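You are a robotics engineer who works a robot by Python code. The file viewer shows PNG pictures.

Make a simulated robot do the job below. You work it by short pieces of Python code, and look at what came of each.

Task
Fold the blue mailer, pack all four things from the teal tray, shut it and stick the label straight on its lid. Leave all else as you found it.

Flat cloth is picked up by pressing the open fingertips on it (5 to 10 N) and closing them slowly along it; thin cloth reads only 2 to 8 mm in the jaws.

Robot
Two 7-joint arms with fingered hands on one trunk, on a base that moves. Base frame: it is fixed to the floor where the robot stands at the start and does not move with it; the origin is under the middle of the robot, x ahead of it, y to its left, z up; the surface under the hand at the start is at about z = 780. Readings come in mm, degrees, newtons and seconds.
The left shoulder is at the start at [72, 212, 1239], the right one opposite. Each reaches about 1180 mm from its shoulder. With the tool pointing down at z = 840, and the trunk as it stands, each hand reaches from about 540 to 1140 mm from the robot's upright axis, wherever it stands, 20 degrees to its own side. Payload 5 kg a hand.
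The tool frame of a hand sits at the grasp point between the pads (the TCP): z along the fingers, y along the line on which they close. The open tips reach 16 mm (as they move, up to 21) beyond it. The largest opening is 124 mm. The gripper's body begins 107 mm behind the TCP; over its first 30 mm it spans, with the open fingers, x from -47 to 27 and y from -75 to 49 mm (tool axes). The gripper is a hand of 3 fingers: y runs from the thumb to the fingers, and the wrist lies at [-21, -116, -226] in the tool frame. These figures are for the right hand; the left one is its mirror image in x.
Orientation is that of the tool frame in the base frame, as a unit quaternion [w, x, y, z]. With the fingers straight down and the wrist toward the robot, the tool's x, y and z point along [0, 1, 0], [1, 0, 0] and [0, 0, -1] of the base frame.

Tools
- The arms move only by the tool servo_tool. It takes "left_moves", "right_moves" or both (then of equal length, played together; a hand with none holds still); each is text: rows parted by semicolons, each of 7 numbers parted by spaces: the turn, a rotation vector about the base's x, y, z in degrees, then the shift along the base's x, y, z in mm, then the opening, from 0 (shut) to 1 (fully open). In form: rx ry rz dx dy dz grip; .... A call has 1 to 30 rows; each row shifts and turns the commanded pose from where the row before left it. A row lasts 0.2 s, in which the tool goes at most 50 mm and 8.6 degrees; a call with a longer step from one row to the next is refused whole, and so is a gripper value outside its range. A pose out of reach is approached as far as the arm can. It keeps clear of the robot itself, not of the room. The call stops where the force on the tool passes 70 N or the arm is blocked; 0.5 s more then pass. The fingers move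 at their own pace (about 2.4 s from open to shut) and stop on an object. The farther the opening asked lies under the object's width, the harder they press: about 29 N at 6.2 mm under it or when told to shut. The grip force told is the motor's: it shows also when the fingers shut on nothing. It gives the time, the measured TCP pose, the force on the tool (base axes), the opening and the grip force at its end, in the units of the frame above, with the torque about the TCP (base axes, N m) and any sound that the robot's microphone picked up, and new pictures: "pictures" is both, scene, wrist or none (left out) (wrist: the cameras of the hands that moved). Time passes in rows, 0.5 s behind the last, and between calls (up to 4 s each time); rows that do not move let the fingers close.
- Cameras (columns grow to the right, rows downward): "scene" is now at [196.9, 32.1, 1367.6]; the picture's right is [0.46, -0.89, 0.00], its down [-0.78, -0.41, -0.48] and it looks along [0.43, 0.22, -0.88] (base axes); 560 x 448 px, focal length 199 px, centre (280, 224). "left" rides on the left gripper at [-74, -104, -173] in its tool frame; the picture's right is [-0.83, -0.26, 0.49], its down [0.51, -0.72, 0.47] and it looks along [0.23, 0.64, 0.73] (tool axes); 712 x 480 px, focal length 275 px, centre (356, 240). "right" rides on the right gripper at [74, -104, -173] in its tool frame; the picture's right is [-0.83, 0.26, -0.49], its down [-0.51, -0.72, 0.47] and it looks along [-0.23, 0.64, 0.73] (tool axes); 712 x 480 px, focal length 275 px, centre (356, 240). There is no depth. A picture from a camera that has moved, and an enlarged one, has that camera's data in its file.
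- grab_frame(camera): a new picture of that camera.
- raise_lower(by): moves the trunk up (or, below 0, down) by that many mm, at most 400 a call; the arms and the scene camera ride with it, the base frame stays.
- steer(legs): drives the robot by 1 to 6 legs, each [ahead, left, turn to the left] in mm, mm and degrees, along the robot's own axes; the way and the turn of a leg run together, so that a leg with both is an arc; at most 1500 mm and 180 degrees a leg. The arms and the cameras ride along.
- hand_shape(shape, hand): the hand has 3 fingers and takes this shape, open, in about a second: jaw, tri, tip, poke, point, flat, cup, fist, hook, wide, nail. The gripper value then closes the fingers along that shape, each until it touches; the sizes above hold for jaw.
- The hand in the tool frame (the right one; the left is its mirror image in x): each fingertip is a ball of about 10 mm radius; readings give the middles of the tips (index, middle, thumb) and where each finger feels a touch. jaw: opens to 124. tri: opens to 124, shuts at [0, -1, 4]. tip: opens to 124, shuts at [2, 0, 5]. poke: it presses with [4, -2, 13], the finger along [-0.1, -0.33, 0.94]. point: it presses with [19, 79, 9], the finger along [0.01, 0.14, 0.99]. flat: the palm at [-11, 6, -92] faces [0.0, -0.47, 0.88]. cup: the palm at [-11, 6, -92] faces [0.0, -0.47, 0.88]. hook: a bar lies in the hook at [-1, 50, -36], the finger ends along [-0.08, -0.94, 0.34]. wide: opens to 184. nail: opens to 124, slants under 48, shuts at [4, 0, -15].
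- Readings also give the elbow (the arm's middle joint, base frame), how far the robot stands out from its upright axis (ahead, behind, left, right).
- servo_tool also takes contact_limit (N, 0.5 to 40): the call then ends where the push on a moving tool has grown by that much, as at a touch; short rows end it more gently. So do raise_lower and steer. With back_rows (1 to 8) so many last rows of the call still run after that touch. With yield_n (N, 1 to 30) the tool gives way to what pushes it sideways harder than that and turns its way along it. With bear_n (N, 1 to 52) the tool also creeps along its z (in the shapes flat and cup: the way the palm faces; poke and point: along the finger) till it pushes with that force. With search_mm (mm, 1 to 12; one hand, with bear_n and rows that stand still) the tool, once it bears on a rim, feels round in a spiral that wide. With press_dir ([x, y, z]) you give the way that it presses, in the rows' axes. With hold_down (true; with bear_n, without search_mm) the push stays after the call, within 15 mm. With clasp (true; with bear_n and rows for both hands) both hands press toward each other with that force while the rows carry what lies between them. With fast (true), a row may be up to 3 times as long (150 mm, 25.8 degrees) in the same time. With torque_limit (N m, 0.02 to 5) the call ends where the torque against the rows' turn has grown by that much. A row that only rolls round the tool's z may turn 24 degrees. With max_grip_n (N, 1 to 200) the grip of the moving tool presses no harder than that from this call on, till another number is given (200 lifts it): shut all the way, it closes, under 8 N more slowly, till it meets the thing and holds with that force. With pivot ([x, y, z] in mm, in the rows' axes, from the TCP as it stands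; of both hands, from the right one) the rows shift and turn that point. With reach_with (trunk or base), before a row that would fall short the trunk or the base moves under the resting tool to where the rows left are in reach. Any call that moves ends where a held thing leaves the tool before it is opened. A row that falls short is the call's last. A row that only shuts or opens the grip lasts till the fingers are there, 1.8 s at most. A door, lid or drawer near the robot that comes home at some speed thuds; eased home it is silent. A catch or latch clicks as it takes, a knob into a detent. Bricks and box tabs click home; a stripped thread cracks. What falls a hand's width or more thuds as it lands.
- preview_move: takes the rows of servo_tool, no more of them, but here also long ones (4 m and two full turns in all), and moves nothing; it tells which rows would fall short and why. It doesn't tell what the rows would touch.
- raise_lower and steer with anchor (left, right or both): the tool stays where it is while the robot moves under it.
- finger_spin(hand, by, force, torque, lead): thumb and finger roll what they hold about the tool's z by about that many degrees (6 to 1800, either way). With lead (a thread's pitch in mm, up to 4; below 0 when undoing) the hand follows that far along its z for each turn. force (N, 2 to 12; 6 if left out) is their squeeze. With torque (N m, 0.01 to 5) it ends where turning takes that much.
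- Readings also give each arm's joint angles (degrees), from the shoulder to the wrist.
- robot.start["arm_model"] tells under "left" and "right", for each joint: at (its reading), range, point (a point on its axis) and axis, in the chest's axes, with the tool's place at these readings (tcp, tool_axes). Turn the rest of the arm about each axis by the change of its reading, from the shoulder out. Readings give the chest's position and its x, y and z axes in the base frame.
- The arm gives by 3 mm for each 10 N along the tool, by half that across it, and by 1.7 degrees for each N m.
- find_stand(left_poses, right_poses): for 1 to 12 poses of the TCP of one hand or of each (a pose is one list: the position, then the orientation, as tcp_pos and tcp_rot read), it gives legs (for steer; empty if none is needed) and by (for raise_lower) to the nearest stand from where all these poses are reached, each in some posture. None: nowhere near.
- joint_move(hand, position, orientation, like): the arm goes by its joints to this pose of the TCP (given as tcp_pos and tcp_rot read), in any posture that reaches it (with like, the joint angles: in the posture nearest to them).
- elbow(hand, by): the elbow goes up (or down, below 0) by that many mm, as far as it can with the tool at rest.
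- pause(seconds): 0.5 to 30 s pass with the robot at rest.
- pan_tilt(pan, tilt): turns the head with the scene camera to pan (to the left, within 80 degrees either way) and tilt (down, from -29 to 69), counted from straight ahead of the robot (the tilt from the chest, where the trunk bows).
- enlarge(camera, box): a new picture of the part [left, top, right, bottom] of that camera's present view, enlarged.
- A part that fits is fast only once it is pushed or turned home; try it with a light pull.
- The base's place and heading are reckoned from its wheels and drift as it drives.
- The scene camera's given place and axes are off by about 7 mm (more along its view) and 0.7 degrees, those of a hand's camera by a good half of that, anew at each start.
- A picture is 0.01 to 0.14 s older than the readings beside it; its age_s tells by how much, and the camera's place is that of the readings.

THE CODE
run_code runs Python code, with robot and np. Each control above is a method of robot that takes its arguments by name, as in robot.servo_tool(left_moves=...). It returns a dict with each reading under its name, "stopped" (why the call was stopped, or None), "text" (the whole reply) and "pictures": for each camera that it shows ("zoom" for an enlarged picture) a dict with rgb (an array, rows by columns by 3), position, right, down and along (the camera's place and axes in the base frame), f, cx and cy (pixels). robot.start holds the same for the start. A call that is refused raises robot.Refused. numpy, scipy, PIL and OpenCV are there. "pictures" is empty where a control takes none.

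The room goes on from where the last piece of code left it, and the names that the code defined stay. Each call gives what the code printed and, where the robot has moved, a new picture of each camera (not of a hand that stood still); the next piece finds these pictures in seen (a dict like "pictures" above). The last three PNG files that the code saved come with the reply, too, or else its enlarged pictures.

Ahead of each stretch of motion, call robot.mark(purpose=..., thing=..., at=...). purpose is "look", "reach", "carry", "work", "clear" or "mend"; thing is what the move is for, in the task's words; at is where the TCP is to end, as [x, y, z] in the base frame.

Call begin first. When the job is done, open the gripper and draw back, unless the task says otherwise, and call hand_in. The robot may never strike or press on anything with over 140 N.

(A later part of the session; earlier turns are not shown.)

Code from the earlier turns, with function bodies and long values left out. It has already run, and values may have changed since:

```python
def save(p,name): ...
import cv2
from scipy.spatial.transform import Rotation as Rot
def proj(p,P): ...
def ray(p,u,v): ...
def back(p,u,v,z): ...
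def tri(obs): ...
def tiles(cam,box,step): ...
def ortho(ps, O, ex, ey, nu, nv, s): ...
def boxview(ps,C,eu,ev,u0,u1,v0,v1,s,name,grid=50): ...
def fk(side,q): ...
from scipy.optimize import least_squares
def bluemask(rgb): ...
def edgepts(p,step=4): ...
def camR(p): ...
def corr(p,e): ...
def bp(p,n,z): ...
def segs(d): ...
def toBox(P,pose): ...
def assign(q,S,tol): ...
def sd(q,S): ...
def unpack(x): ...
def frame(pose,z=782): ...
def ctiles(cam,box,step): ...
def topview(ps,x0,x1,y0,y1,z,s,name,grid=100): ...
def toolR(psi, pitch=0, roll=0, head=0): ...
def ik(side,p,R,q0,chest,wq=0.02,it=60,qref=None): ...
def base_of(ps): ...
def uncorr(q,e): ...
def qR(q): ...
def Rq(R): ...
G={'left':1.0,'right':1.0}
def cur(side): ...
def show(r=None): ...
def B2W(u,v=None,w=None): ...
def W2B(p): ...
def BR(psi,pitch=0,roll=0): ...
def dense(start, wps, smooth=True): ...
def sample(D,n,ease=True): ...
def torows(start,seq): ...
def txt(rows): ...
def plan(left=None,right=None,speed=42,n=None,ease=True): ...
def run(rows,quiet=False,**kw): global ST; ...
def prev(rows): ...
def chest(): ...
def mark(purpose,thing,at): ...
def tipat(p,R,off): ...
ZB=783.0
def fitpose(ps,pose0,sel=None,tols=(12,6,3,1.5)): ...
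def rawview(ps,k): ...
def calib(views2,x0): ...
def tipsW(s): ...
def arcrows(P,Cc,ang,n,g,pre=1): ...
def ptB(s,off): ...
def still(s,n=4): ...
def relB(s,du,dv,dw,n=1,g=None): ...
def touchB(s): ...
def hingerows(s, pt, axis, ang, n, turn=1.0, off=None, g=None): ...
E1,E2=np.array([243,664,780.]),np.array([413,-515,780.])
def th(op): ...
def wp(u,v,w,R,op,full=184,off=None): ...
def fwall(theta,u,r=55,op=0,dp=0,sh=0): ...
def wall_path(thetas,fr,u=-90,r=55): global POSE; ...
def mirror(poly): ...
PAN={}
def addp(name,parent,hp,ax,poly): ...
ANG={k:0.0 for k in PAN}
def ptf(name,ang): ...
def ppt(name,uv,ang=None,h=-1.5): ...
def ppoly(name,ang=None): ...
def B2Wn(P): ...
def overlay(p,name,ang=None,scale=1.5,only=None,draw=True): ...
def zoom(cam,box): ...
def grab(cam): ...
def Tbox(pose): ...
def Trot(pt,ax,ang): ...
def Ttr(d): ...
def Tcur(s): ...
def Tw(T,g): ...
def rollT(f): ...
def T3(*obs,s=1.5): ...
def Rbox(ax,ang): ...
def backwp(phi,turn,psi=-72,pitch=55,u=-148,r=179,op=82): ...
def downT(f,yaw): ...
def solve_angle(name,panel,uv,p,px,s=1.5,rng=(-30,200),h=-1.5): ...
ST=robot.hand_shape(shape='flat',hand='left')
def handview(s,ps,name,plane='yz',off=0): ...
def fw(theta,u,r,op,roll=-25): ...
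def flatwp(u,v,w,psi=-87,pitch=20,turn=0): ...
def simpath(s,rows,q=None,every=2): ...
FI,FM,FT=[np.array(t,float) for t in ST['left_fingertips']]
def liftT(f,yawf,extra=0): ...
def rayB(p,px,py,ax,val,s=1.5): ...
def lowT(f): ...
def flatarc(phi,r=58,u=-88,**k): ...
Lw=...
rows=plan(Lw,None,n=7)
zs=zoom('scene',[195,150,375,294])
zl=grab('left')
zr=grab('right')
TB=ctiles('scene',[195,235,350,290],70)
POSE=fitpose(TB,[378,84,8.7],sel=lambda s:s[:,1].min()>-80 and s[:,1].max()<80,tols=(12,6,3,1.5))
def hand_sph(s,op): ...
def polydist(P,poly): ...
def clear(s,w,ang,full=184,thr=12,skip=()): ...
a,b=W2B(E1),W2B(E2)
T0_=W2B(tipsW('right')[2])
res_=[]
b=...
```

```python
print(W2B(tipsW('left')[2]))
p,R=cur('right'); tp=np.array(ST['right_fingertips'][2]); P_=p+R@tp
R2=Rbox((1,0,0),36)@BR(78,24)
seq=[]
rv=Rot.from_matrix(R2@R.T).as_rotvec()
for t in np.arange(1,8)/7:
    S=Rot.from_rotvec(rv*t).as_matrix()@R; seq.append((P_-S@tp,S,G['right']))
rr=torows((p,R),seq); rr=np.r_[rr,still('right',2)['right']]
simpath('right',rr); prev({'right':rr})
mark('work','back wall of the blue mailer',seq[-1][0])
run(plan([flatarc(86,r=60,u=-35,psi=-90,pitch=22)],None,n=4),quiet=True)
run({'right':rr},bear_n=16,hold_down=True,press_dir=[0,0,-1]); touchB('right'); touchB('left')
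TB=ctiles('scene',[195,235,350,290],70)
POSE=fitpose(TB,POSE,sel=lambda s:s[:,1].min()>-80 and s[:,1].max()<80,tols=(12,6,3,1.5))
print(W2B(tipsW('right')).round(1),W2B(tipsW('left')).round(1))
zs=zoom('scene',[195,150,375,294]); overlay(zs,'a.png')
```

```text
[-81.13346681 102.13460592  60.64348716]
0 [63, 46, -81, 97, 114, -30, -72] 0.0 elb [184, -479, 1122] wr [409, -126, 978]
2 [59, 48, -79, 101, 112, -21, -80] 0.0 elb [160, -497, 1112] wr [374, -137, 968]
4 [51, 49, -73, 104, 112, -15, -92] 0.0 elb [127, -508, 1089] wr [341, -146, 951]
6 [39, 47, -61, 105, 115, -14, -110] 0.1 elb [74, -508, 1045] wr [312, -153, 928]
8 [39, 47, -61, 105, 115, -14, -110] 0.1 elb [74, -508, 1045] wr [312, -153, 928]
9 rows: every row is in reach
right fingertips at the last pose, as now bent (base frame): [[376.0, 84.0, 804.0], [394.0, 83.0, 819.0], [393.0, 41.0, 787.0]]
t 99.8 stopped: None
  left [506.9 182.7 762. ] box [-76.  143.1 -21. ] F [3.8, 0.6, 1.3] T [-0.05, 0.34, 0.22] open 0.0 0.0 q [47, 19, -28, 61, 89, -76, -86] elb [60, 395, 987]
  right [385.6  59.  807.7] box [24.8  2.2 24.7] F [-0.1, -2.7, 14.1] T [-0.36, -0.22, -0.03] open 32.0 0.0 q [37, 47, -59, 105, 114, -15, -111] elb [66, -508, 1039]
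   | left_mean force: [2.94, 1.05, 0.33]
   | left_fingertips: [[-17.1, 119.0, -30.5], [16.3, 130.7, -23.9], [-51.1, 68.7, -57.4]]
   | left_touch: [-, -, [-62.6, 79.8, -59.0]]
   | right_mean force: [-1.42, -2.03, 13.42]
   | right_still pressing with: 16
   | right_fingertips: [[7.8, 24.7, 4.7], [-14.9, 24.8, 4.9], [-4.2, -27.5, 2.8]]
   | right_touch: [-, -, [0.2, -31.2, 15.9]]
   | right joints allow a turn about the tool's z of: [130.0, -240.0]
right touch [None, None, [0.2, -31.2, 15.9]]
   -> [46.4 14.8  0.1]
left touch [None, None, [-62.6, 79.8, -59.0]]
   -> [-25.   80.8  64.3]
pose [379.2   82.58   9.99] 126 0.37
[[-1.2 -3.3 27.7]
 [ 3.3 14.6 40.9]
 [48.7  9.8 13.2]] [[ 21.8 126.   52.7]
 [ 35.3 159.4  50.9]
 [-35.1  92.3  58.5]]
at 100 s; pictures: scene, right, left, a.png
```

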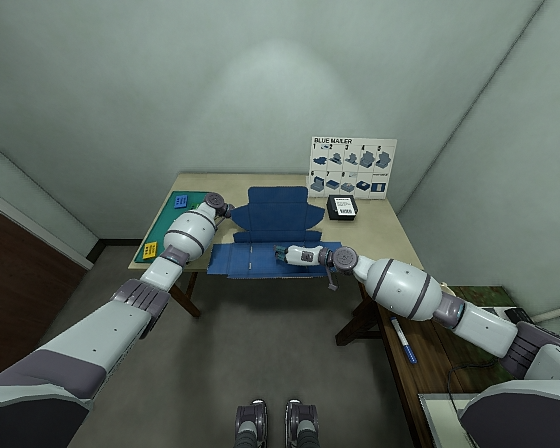

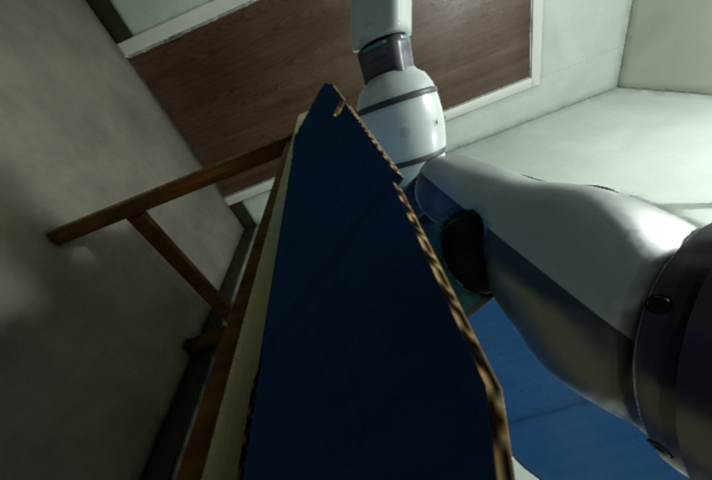

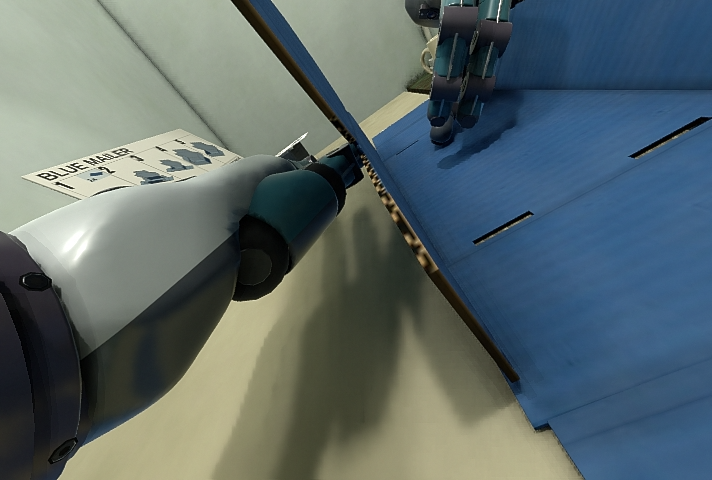

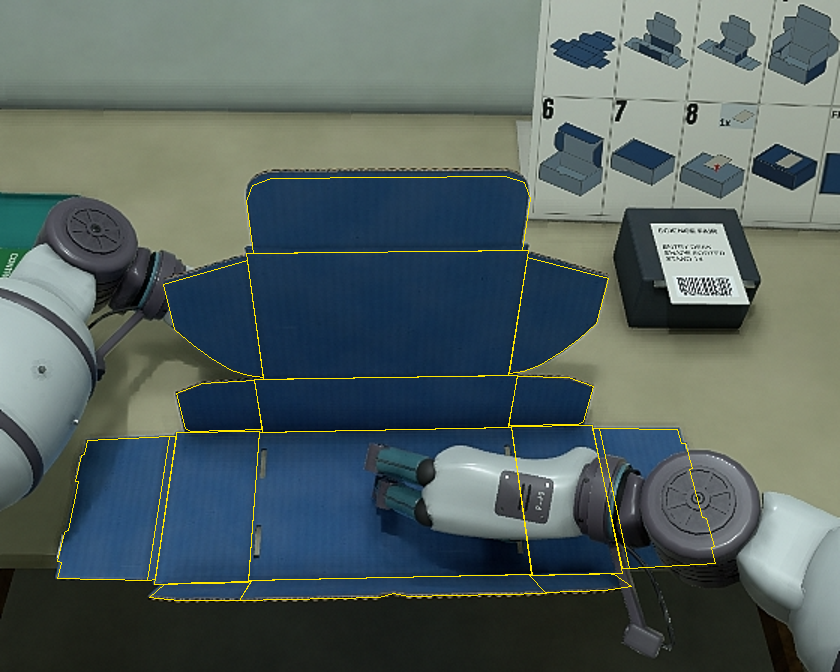

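```python
Lw=[flatarc(a,r=60,u=-35,psi=-90,pitch=p_) for a,p_ in [(96,22),(106,21),(116,20),(126,19)]]
rows=plan(Lw,None,n=6); rows['left']=np.r_[rows['left'],still('left',4)['left']]
mark('work','back wall of the blue mailer',Lw[-1][0])
run(rows); touchB('left')
ANG['B']=126; ANG['F']=51
zs=zoom('scene',[195,180,375,324]); overlay(zs,'a.png'); zl=grab('left'); overlay(zl,'b.png'); zr=grab('right'); overlay(zr,'c.png')
print(W2B(tipsW('left')).round(1),W2B(tipsW('right')).round(1))
```

```text
t 102.3 stopped: None
  left [463.8 183.3 758. ] box [-84.5 100.8 -25. ] F [3.0, 0.0, 2.6] T [-0.17, 0.36, 0.2] open 0.0 0.0 q [42, 22, -28, 72, 86, -74, -80] elb [13, 413, 967]
  right [386.8  58.  809.5] box [25.5  3.2 26.5] F [0.3, -1.7, 17.4] T [-0.35, -0.21, -0.03] open 30.2 0.1 q [37, 47, -59, 105, 114, -15, -110] elb [71, -508, 1039]
   | left_mean force: [2.2, 1.01, 2.0]
   | left_fingertips: [[-17.1, 119.0, -30.5], [16.3, 130.7, -23.9], [-41.7, 72.2, -57.8]]
   | left_touch: [-, -, [-49.9, 76.7, -46.9]]
   | right_mean force: [1.32, -2.6, 16.7]
   | right_still pressing with: 16
   | right_fingertips: [[7.8, 24.7, 4.7], [-14.9, 24.8, 4.9], [1.7, -25.2, 4.1]]
   | right_touch: [-, -, [5.8, -28.5, 15.8]]
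   | left joints allow a turn about the tool's z of: [110.0, -210.0]
left touch [None, None, [-49.9, 76.7, -46.9]]
   -> [-27.6  50.7  44.4]
[[ 17.8  83.5  42.9]
 [ 31.1 116.8  40.6]
 [-35.4  58.9  53.3]] [[-0.  -2.3 29.5]
 [ 4.5 15.6 42.7]
 [46.1  6.7 11.7]]
at 103 s; pictures: scene, left, a.png, b.png, c.png
```

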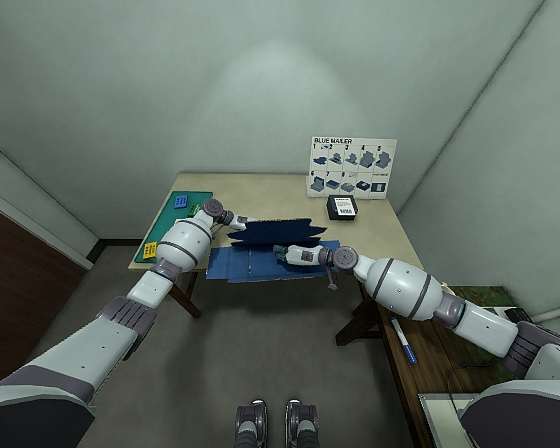

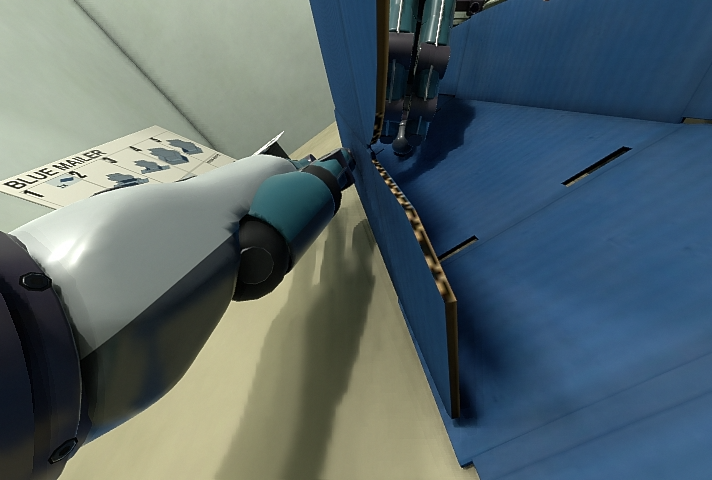

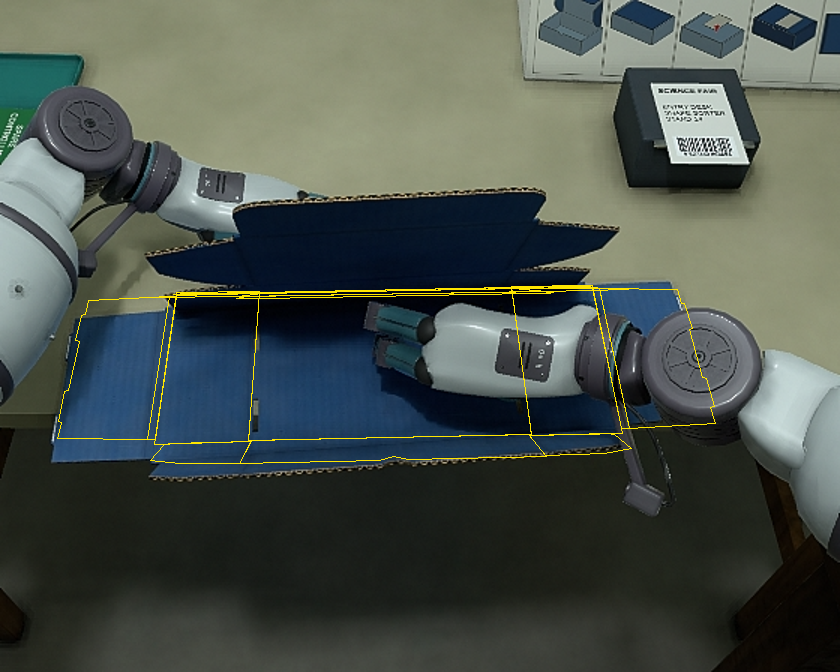

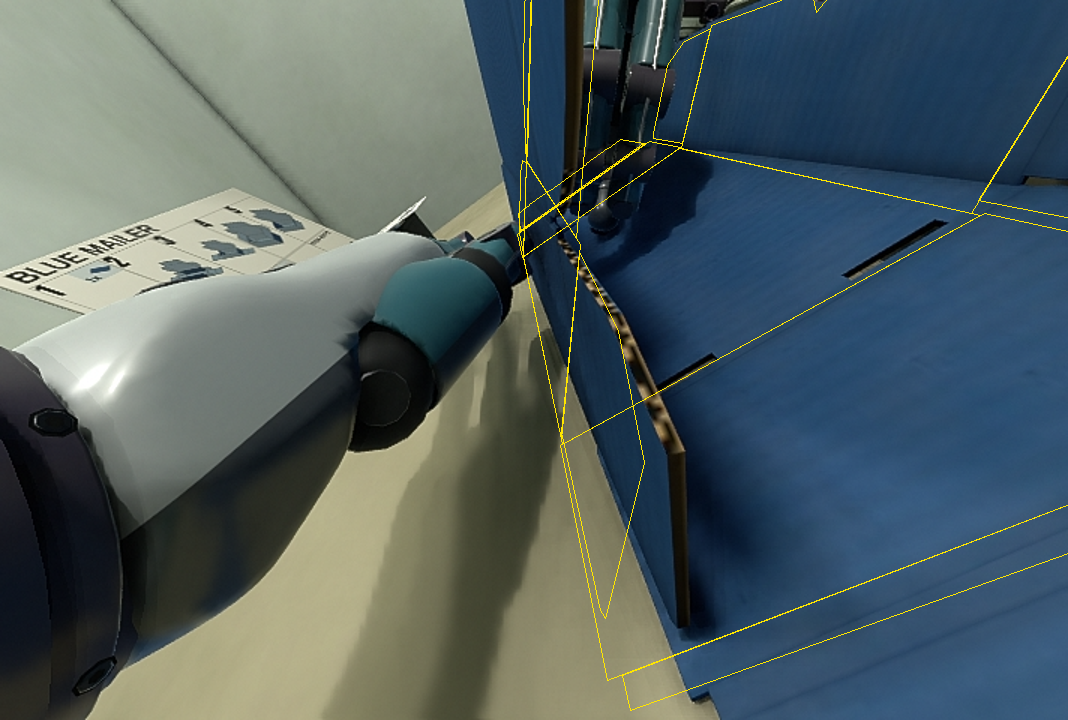

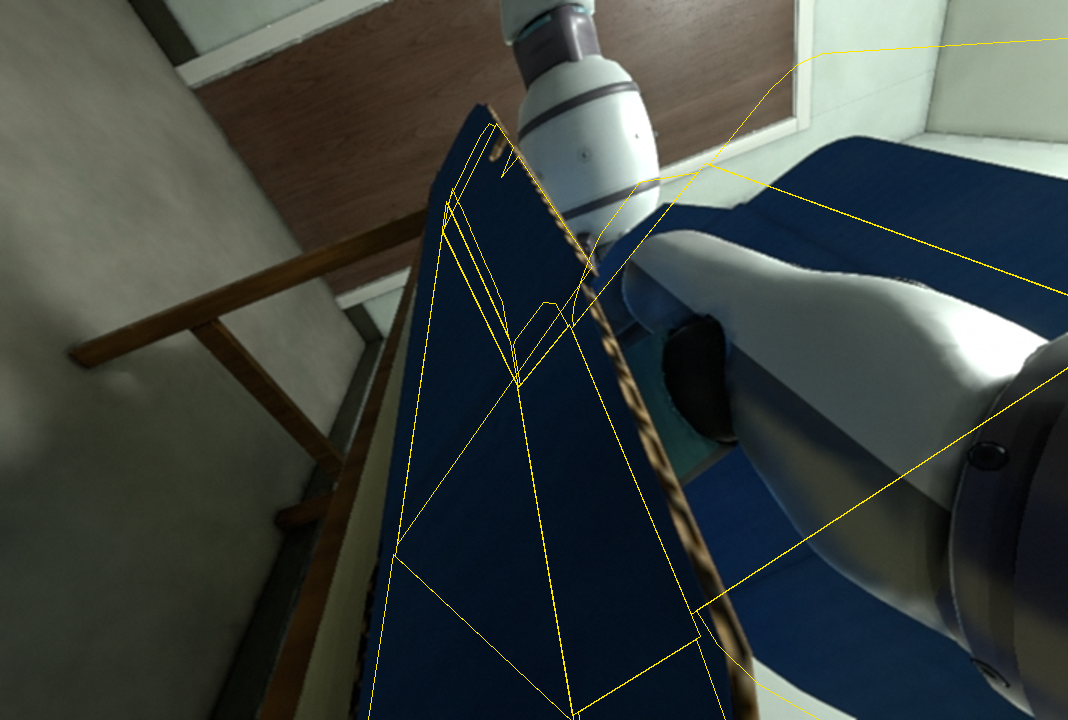

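```python
def fitpts(obs,free_,pose=True,prior=None):
    # obs: (picture, px, py, panel, (u,v)); picks on 1.5x pictures
    global POSE
    P0_=POSE.copy(); x0=np.r_[POSE,[ANG[k] for k in free_]]
    def f(x):
        global POSE
        POSE=x[:3] if pose else P0_; A=dict(ANG); A.update(zip(free_,x[3:])); r=[]
        for p,px,py,pan,uv in obs:
            X=B2Wn(ppt(pan,uv,A)); dist=np.linalg.norm(X-p['position'])
            r+=list((proj(p,X)-np.array([px,py])/1.5)*dist/p['f'])
        return np.r_[r,(x-x0)*0.01]
    s=least_squares(f,x0,loss='soft_l1',f_scale=2); POSE=s.x[:3].copy() if pose else P0_
    ANG.update(zip(free_,map(float,s.x[3:]))); print('pose',POSE.round(1),{k:round(ANG[k],1) for k in free_},'res',np.abs(s.fun[:2*len(obs)]).reshape(-1,2).max(1).round(1))
fitpts([(zs,52,462,'iL',(-280.5,-70.4)),(zs,79,319,'iL',(-280.5,70.4)),(zs,671,283,'iR',(280.5,70.4)),(zs,149,477,'eFL',(-189,-136)),
        (zs,146,255,'fL',(-177.6,272)),(zs,619,229,'fR',(177.6,272)),(zs,590,269,'eBR',(189,136)),(zl,676,452,'eBL',(-189,136)),(zl,696,700,'oL',(-198.5,77.3))],['B','F','lid','eBL'])
overlay(zs,'a.png'); overlay(zl,'b.png')
print(W2B(tipsW('left')).round(1),W2B(tipsW('right')).round(1))
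a,b=W2B(E1),W2B(E2); print('edge v',np.interp([-200,0,200],[a[0],b[0]],[a[1],b[1]]))
```

```text
pose [371.4  84.9  12.8] {'B': 111.9, 'F': 53.5, 'lid': 1.7, 'eBL': 2.1} res [0.7 2.5 2.3 0.6 0.3 0.3 0.6 0.3 2.5]
[[ 25.9  89.5  42.9]
 [ 40.8 122.2  40.6]
 [-28.4  67.6  53.3]] [[ 3.9  4.8 29.5]
 [ 9.2 22.4 42.7]
 [50.4 11.5 11.7]]
edge v [-28.5020326  -44.61497864 -60.72792468]
at 103 s; pictures: a.png, b.png
```

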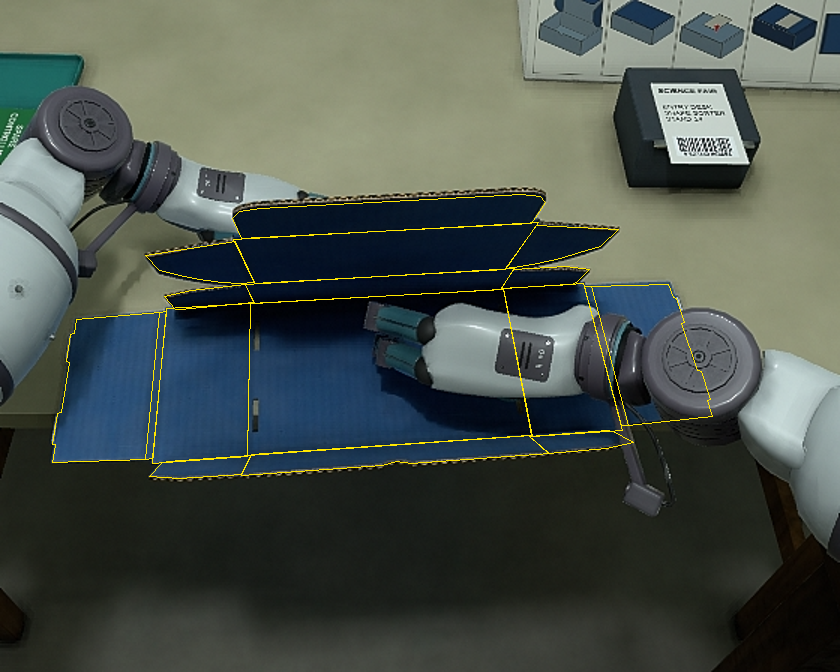

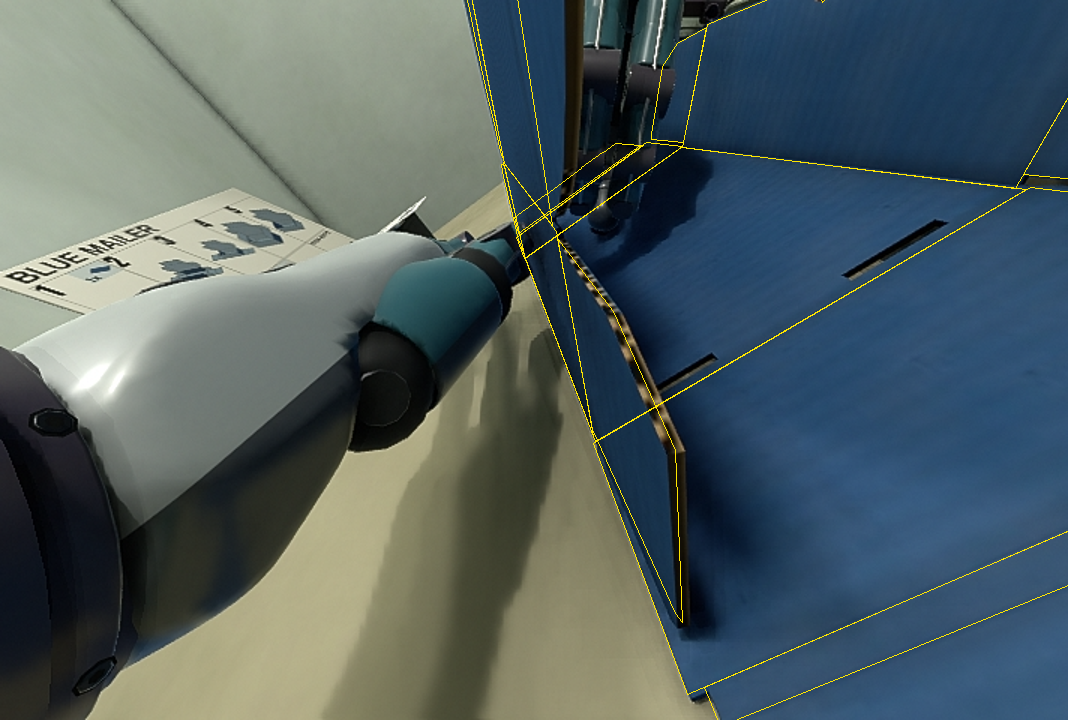

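```python
def padwp(phi,turn,r,u,pitch=14,psi=-90,press=2,thumbgive=0):
    R=Rbox((1,0,0),turn)@BR(psi,pitch); f=np.radians(phi)
    al=np.array([0,np.cos(f),np.sin(f)]); out=np.array([0,np.sin(f),-np.cos(f)])
    I_=np.array([u,76.3,-1.5])+r*al
    p=tipat(B2W(*I_),R,FI)
    ds=[(W2B(p+R@o)-np.array([0,76.3,-1.5]))@out-rad for o,rad in ((FI,9.5-press),(FM,9.5-press),(FT,11-thumbgive))]
    I_=I_-min(ds)*out
    return (tipat(B2W(*I_),R,FI),R,1),np.round(np.array(ds)-min(ds))
seq=[(112,-12,44,28,18,7),(112,-26,52,29,16,6),(112,-40,58,30,14,4),(114,-52,61,30,14,2),(120,-48,61,30,14,2)]
Lw=[]
for phi,turn,r_,u,pit,tg in seq:
    w,ds=padwp(phi,turn,r_,u,pit,thumbgive=tg); Lw.append(w); print(ds,W2B(w[0]+w[1]@FI).round())
rows=plan(Lw,None,speed=30); simpath('left',rows['left'],every=3); prev(rows)
print(clear('right',(*cur('right'),G['right']),dict(ANG,B=120),thr=10,skip=('base',)))
```

```text
[19. 45.  0.] [28. 85. 49.]
[11. 31.  0.] [29. 74. 54.]
[ 2. 15.  0.] [30. 64. 56.]
[0. 5. 5.] [30. 58. 57.]
[0. 4. 6.] [30. 52. 55.]
0 [42, 23, -28, 71, 86, -75, -77] 0.0 elb [15, 415, 972] wr [454, 367, 934]
3 [43, 23, -30, 70, 88, -81, -65] 0.0 elb [24, 417, 978] wr [463, 365, 936]
6 [46, 22, -33, 65, 92, -88, -56] 0.0 elb [44, 413, 988] wr [481, 364, 928]
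9 [49, 21, -36, 59, 98, -94, -49] 0.0 elb [63, 404, 997] wr [495, 363, 907]
12 [48, 21, -36, 59, 99, -95, -47] 0.0 elb [58, 405, 994] wr [489, 362, 900]
13 rows: every row is in reach
left fingertips at the last pose, as now bent (base frame): [[426.0, 67.0, 835.0], [451.0, 57.0, 811.0], [413.0, 115.0, 866.0]]
[(10, 'Mdip', 'lid'), (10, 'cam', 'eFR')]
at 103 s; pictures: scene
```

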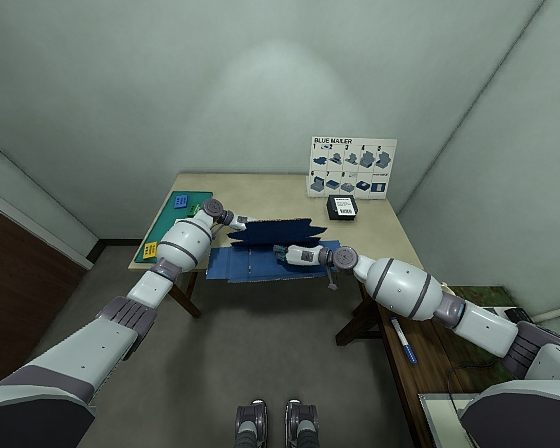

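```python
Lw=Lw[:-1]+[padwp(127,-42,61,30,14,thumbgive=2)[0]]
rows=plan(Lw,None,speed=36); rows['left']=np.r_[rows['left'],still('left',3)['left']]
mark('work','back wall of the blue mailer',Lw[-1][0])
run(rows); touchB('left')
ANG['B']=124
zs=zoom('scene',[195,180,375,324]); overlay(zs,'a.png'); zr=grab('right'); overlay(zr,'c.png'); zl=grab('left'); overlay(zl,'b.png')
print(W2B(tipsW('left')).round(1),W2B(tipsW('right')).round(1))
```

```text
t 106.2 stopped: None
  left [373.8 163.9 781.7] box [-76.5  19.8  -1.3] F [3.0, -0.9, 1.1] T [-0.1, 0.11, 0.29] open 0.0 0.0 q [45, 21, -32, 64, 94, -93, -49] elb [44, 408, 981]
  right [382.8  59.3 807.9] box [27.5  5.4 24.9] F [-4.1, -1.5, 15.3] T [-0.35, -0.17, -0.07] open 31.9 0.0 q [37, 47, -59, 105, 114, -15, -110] elb [67, -504, 1037]
   | left_mean force: [3.34, -0.3, 0.93]
   | left_fingertips: [[-15.9, 117.7, -29.1], [16.3, 130.7, -23.9], [-52.0, 69.0, -57.4]]
   | left_touch: [[-17.3, 116.1, -20.7], -, -]
   | right_mean force: [-3.11, -1.27, 15.5]
   | right_still pressing with: 16
   | right_fingertips: [[7.8, 24.7, 4.7], [-15.0, 24.6, 5.1], [-1.4, -25.4, 3.3]]
   | right_touch: [-, [-27.5, 61.1, -38.1], [3.1, -28.8, 16.3]]
   | left joints allow a turn about the tool's z of: [50.0, -230.0]
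left touch [[-17.3, 116.1, -20.7], None, None]
   -> [31.1 39.2 46.1]
[[ 30.7  46.   51.6]
 [ 44.5  68.7  28.6]
 [-23.4  29.5  87.3]] [[ 1.7  1.1 28. ]
 [ 7.2 19.1 41. ]
 [49.4  9.8 12.3]]
at 106 s; pictures: scene, left, a.png, c.png, b.png
```

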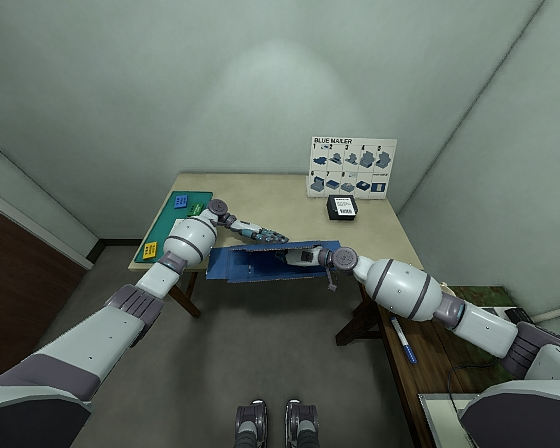

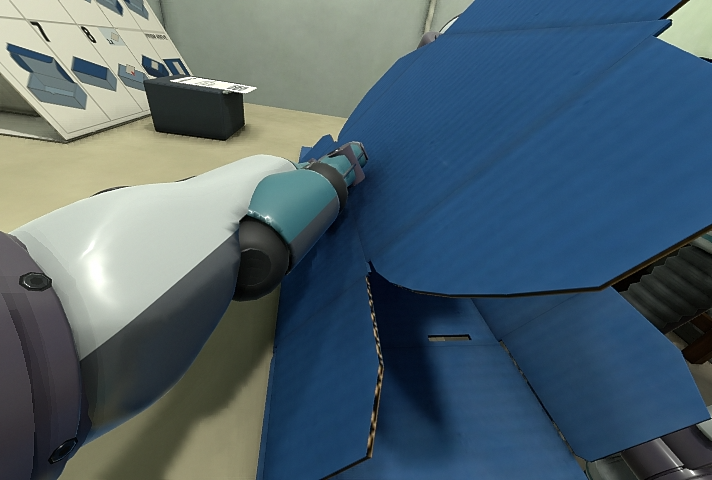

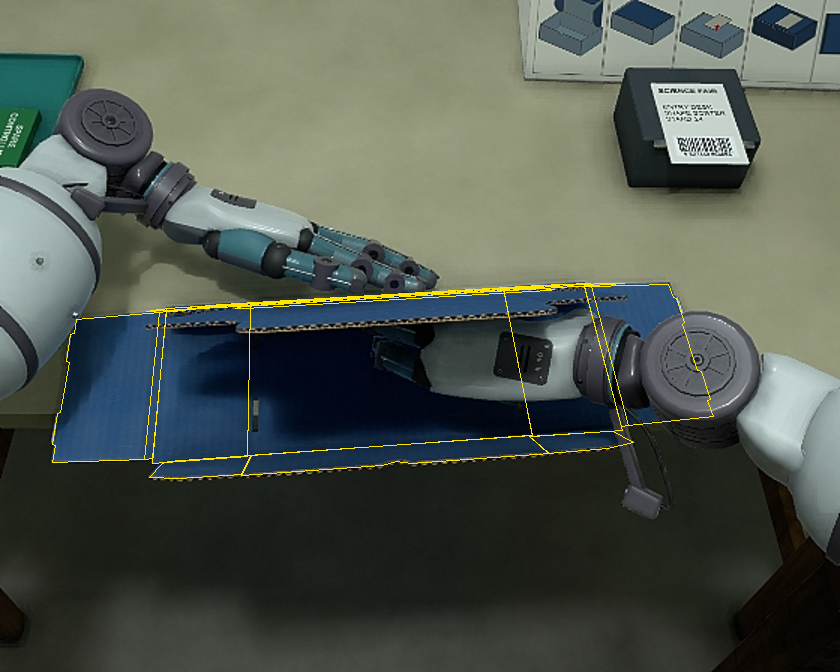

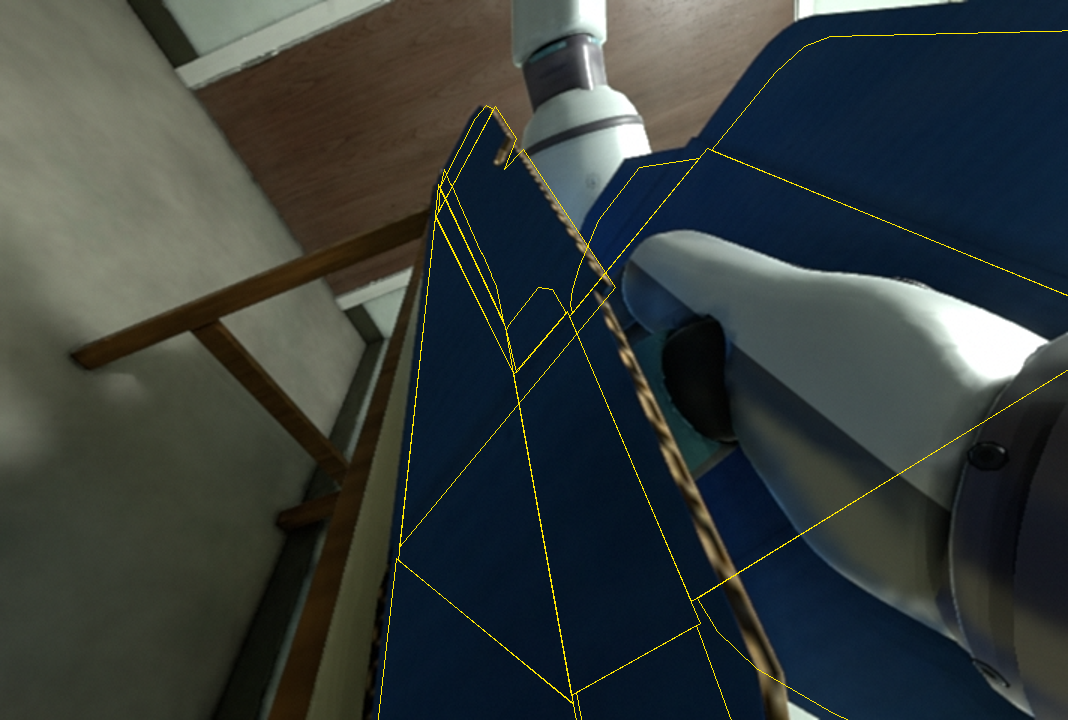

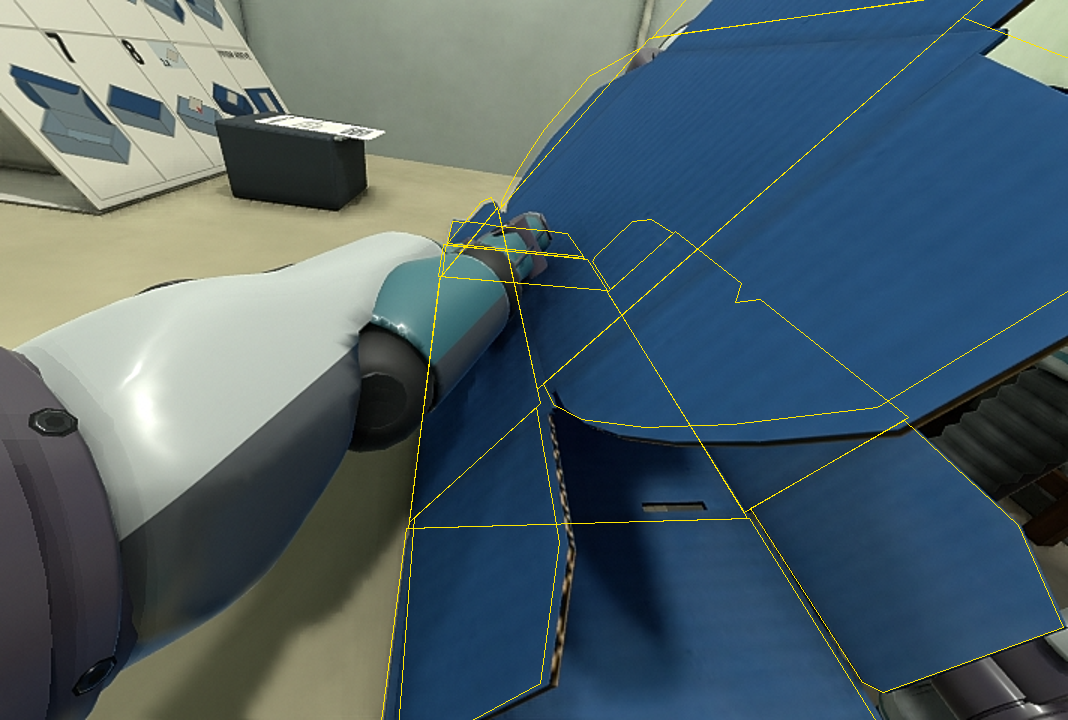

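```python
mark('clear','base of the blue mailer',cur('right')[0]+[0,0,8])
rl=np.r_[relB('left',0,2,-6,2),still('left',4)['left']]
rr=np.r_[still('right',2)['right'],relB('right',8,-8,9,2),still('right',2)['right']]
run({'left':rl,'right':rr}); touchB('left'); touchB('right')
ANG['B']=128
zs=zoom('scene',[195,180,375,324]); overlay(zs,'a.png'); zl=grab('left'); overlay(zl,'b.png')
print(W2B(tipsW('left')).round(1),W2B(tipsW('right')).round(1))
```

```text
t 107.9 stopped: None
  left [375.6 163.4 776.8] box [-75.6  21.5  -6.2] F [2.5, 0.7, 3.2] T [-0.24, 0.02, 0.14] open 0.0 0.1 q [46, 21, -33, 63, 94, -93, -50] elb [43, 402, 978]
  right [378.8  50.6 813.7] box [35.1 -0.4 30.7] F [-1.2, -0.5, 4.0] T [-0.06, -0.05, -0.03] open 28.9 0.1 q [36, 48, -58, 106, 114, -15, -111] elb [61, -514, 1038]
   | left_mean force: [1.54, 0.07, 2.43]
   | left_fingertips: [[-16.2, 120.1, -32.1], [15.1, 131.5, -23.8], [-51.3, 70.2, -58.1]]
   | left_touch: [[-17.7, 117.6, -23.7], -, -]
   | right_mean force: [0.12, 0.93, 5.54]
   | right_fingertips: [[7.8, 24.7, 4.7], [-16.1, 24.0, 5.0], [1.7, -29.1, 5.6]]
   | right_touch: [-, -, [6.7, -34.2, 18.2]]
   | left joints allow a turn about the tool's z of: [40.0, -220.0]
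   | right joints allow a turn about the tool's z of: [130.0, -240.0]
left touch [[-17.7, 117.6, -23.7], None, None]
   -> [32.4 42.1 44.9]
right touch [None, None, [6.7, -34.2, 18.2]]
   -> [57.3  7.5 -0.8]
[[ 32.8  49.1  50.5]
 [ 46.1  68.9  25.9]
 [-22.2  31.6  83.2]] [[ 9.3 -4.7 33.9]
 [15.8 14.1 47.3]
 [58.7  3.2 13. ]]
at 108 s; pictures: scene, right, left, a.png, b.png
```

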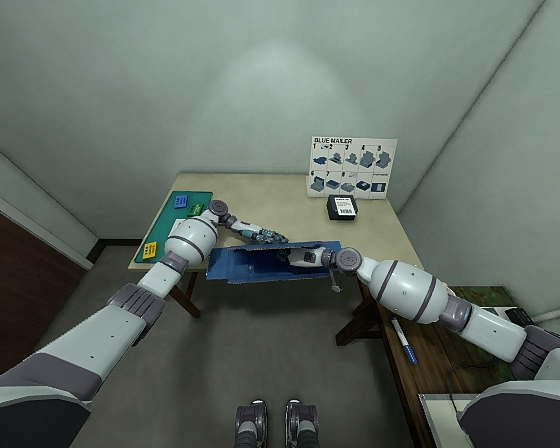

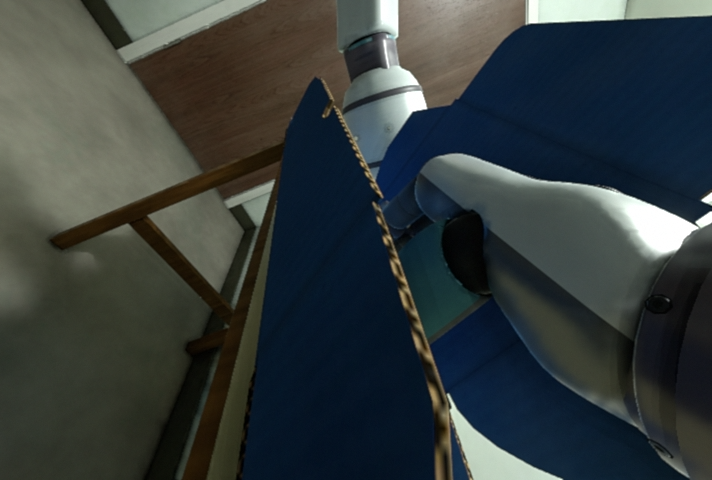

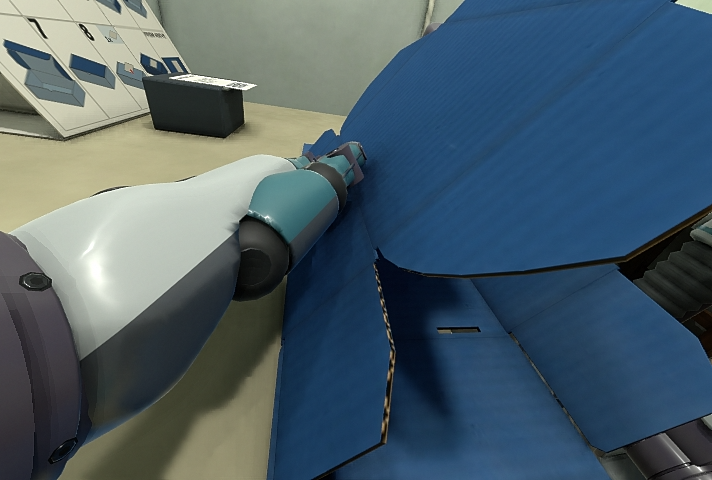

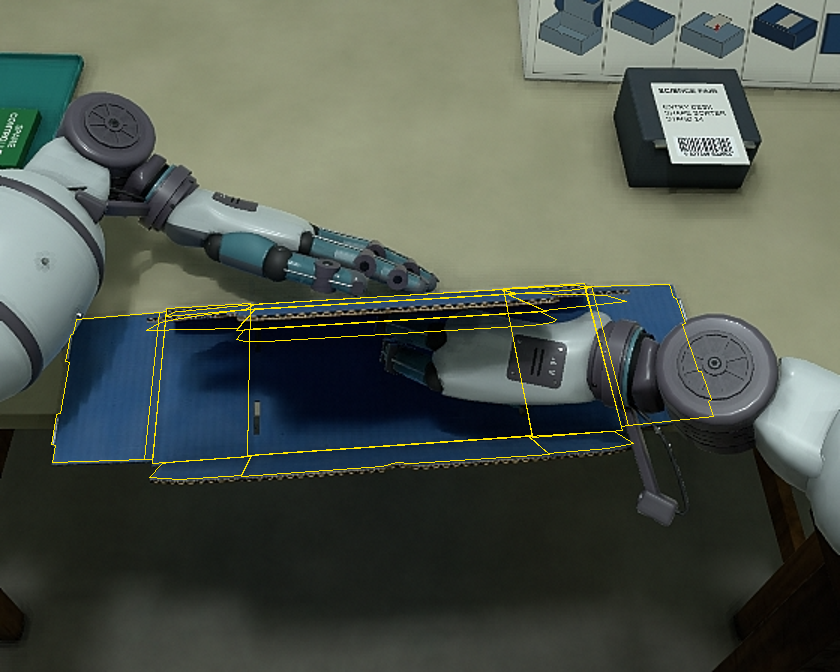

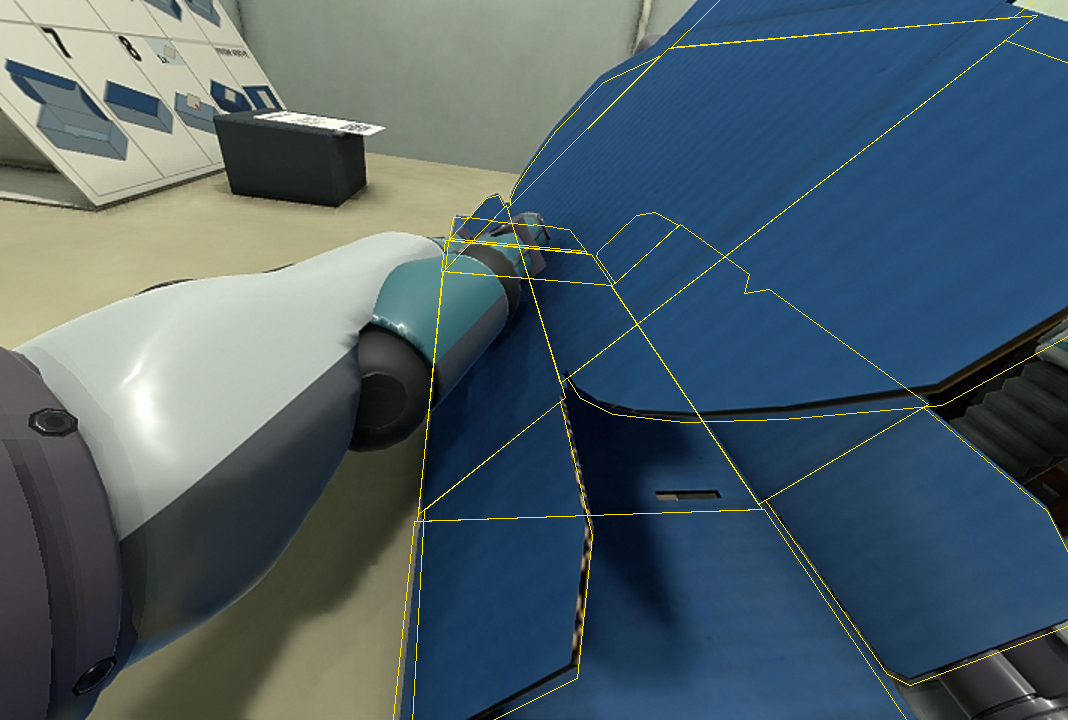

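```python
p,R=cur('right'); C,eu,ev=frame(POSE,ZB)
R3=Rbox((1,0,0),20)@BR(80,24)
Rw=[(p+12*eu-10*ev+[0,0,9],R,G['right']),(p+120*eu-14*ev+[0,0,12],R,G['right']),(p+215*eu-10*ev+[0,0,25],R3,G['right'])]
for w in Rw: print(clear('right',w,dict(ANG,B=130),thr=8))
rr=plan(None,Rw,speed=30)['right']; n=len(rr)
rl=np.r_[relB('left',0,-1,-6,2),relB('left',0,0,-2,n-2)]
mark('clear','base of the blue mailer',Rw[-1][0])
rr=np.r_[still('right',1)['right'],rr]; rl=np.r_[rl,still('left',1)['left']]
run({'left':rl,'right':rr}); touchB('left'); touchB('right')
zs=zoom('scene',[195,180,375,324]); overlay(zs,'a.png'); zl=grab('left'); overlay(zl,'b.png'); zr=grab('right'); overlay(zr,'c.png')
print(W2B(tipsW('left')).round(1),W2B(tipsW('right')).round(1))
```

```text
[(-3, 'Mpip', 'lid'), (-2, 'Mmcp', 'lid'), (0, 'Mdip', 'lid'), (5, 'palm', 'lid'), (7, 'Mtip', 'lid'), (7, 'cuff', 'fR')]
[(-2, 'Mpip', 'fR'), (-1, 'Mmcp', 'fR'), (1, 'Mdip', 'fR'), (5, 'Mpip', 'lid'), (6, 'Mdip', 'lid'), (8, 'palm', 'fR')]
[]
t 111.5 stopped: None
  left [376.7 163.9 768.1] box [-75.8  22.7 -14.9] F [0.1, -1.8, 6.1] T [-0.2, -0.06, -0.01] open 119.0 0.0 q [46, 20, -33, 62, 94, -93, -51] elb [47, 400, 982]
  right [ 418.3 -160.2  835.6] box [249.4  -8.6  52.6] F [-0.1, 0.2, -0.6] T [0.01, 0.0, 0.01] open 29.4 0.1 q [34, 60, -44, 96, 131, -45, -110] elb [37, -587, 1117]
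   | left_fingertips: [[-16.1, 118.4, -29.8], [15.1, 131.5, -23.8], [-54.7, 69.5, -57.9]]
   | left_touch: [-, -, [-62.3, 71.1, -47.5]]
   | right_fingertips: [[7.8, 24.7, 4.7], [-15.9, 24.6, 4.6], [-0.3, -26.4, 3.6]]
   | left joints allow a turn about the tool's z of: [40.0, -220.0]
   | right joints allow a turn about the tool's z of: [100.0, -130.0]
left touch [None, None, [-62.3, 71.1, -47.5]]
   -> [-18.7  17.6  74. ]
right touch None
[[ 31.9  47.9  39.3]
 [ 46.3  69.4  16.6]
 [-22.7  29.7  76.2]] [[224.  -13.7  56.8]
 [228.3   8.2  64.8]
 [271.8  -7.4  38.2]]
at 112 s; pictures: scene, right, left, a.png, b.png, c.png
```

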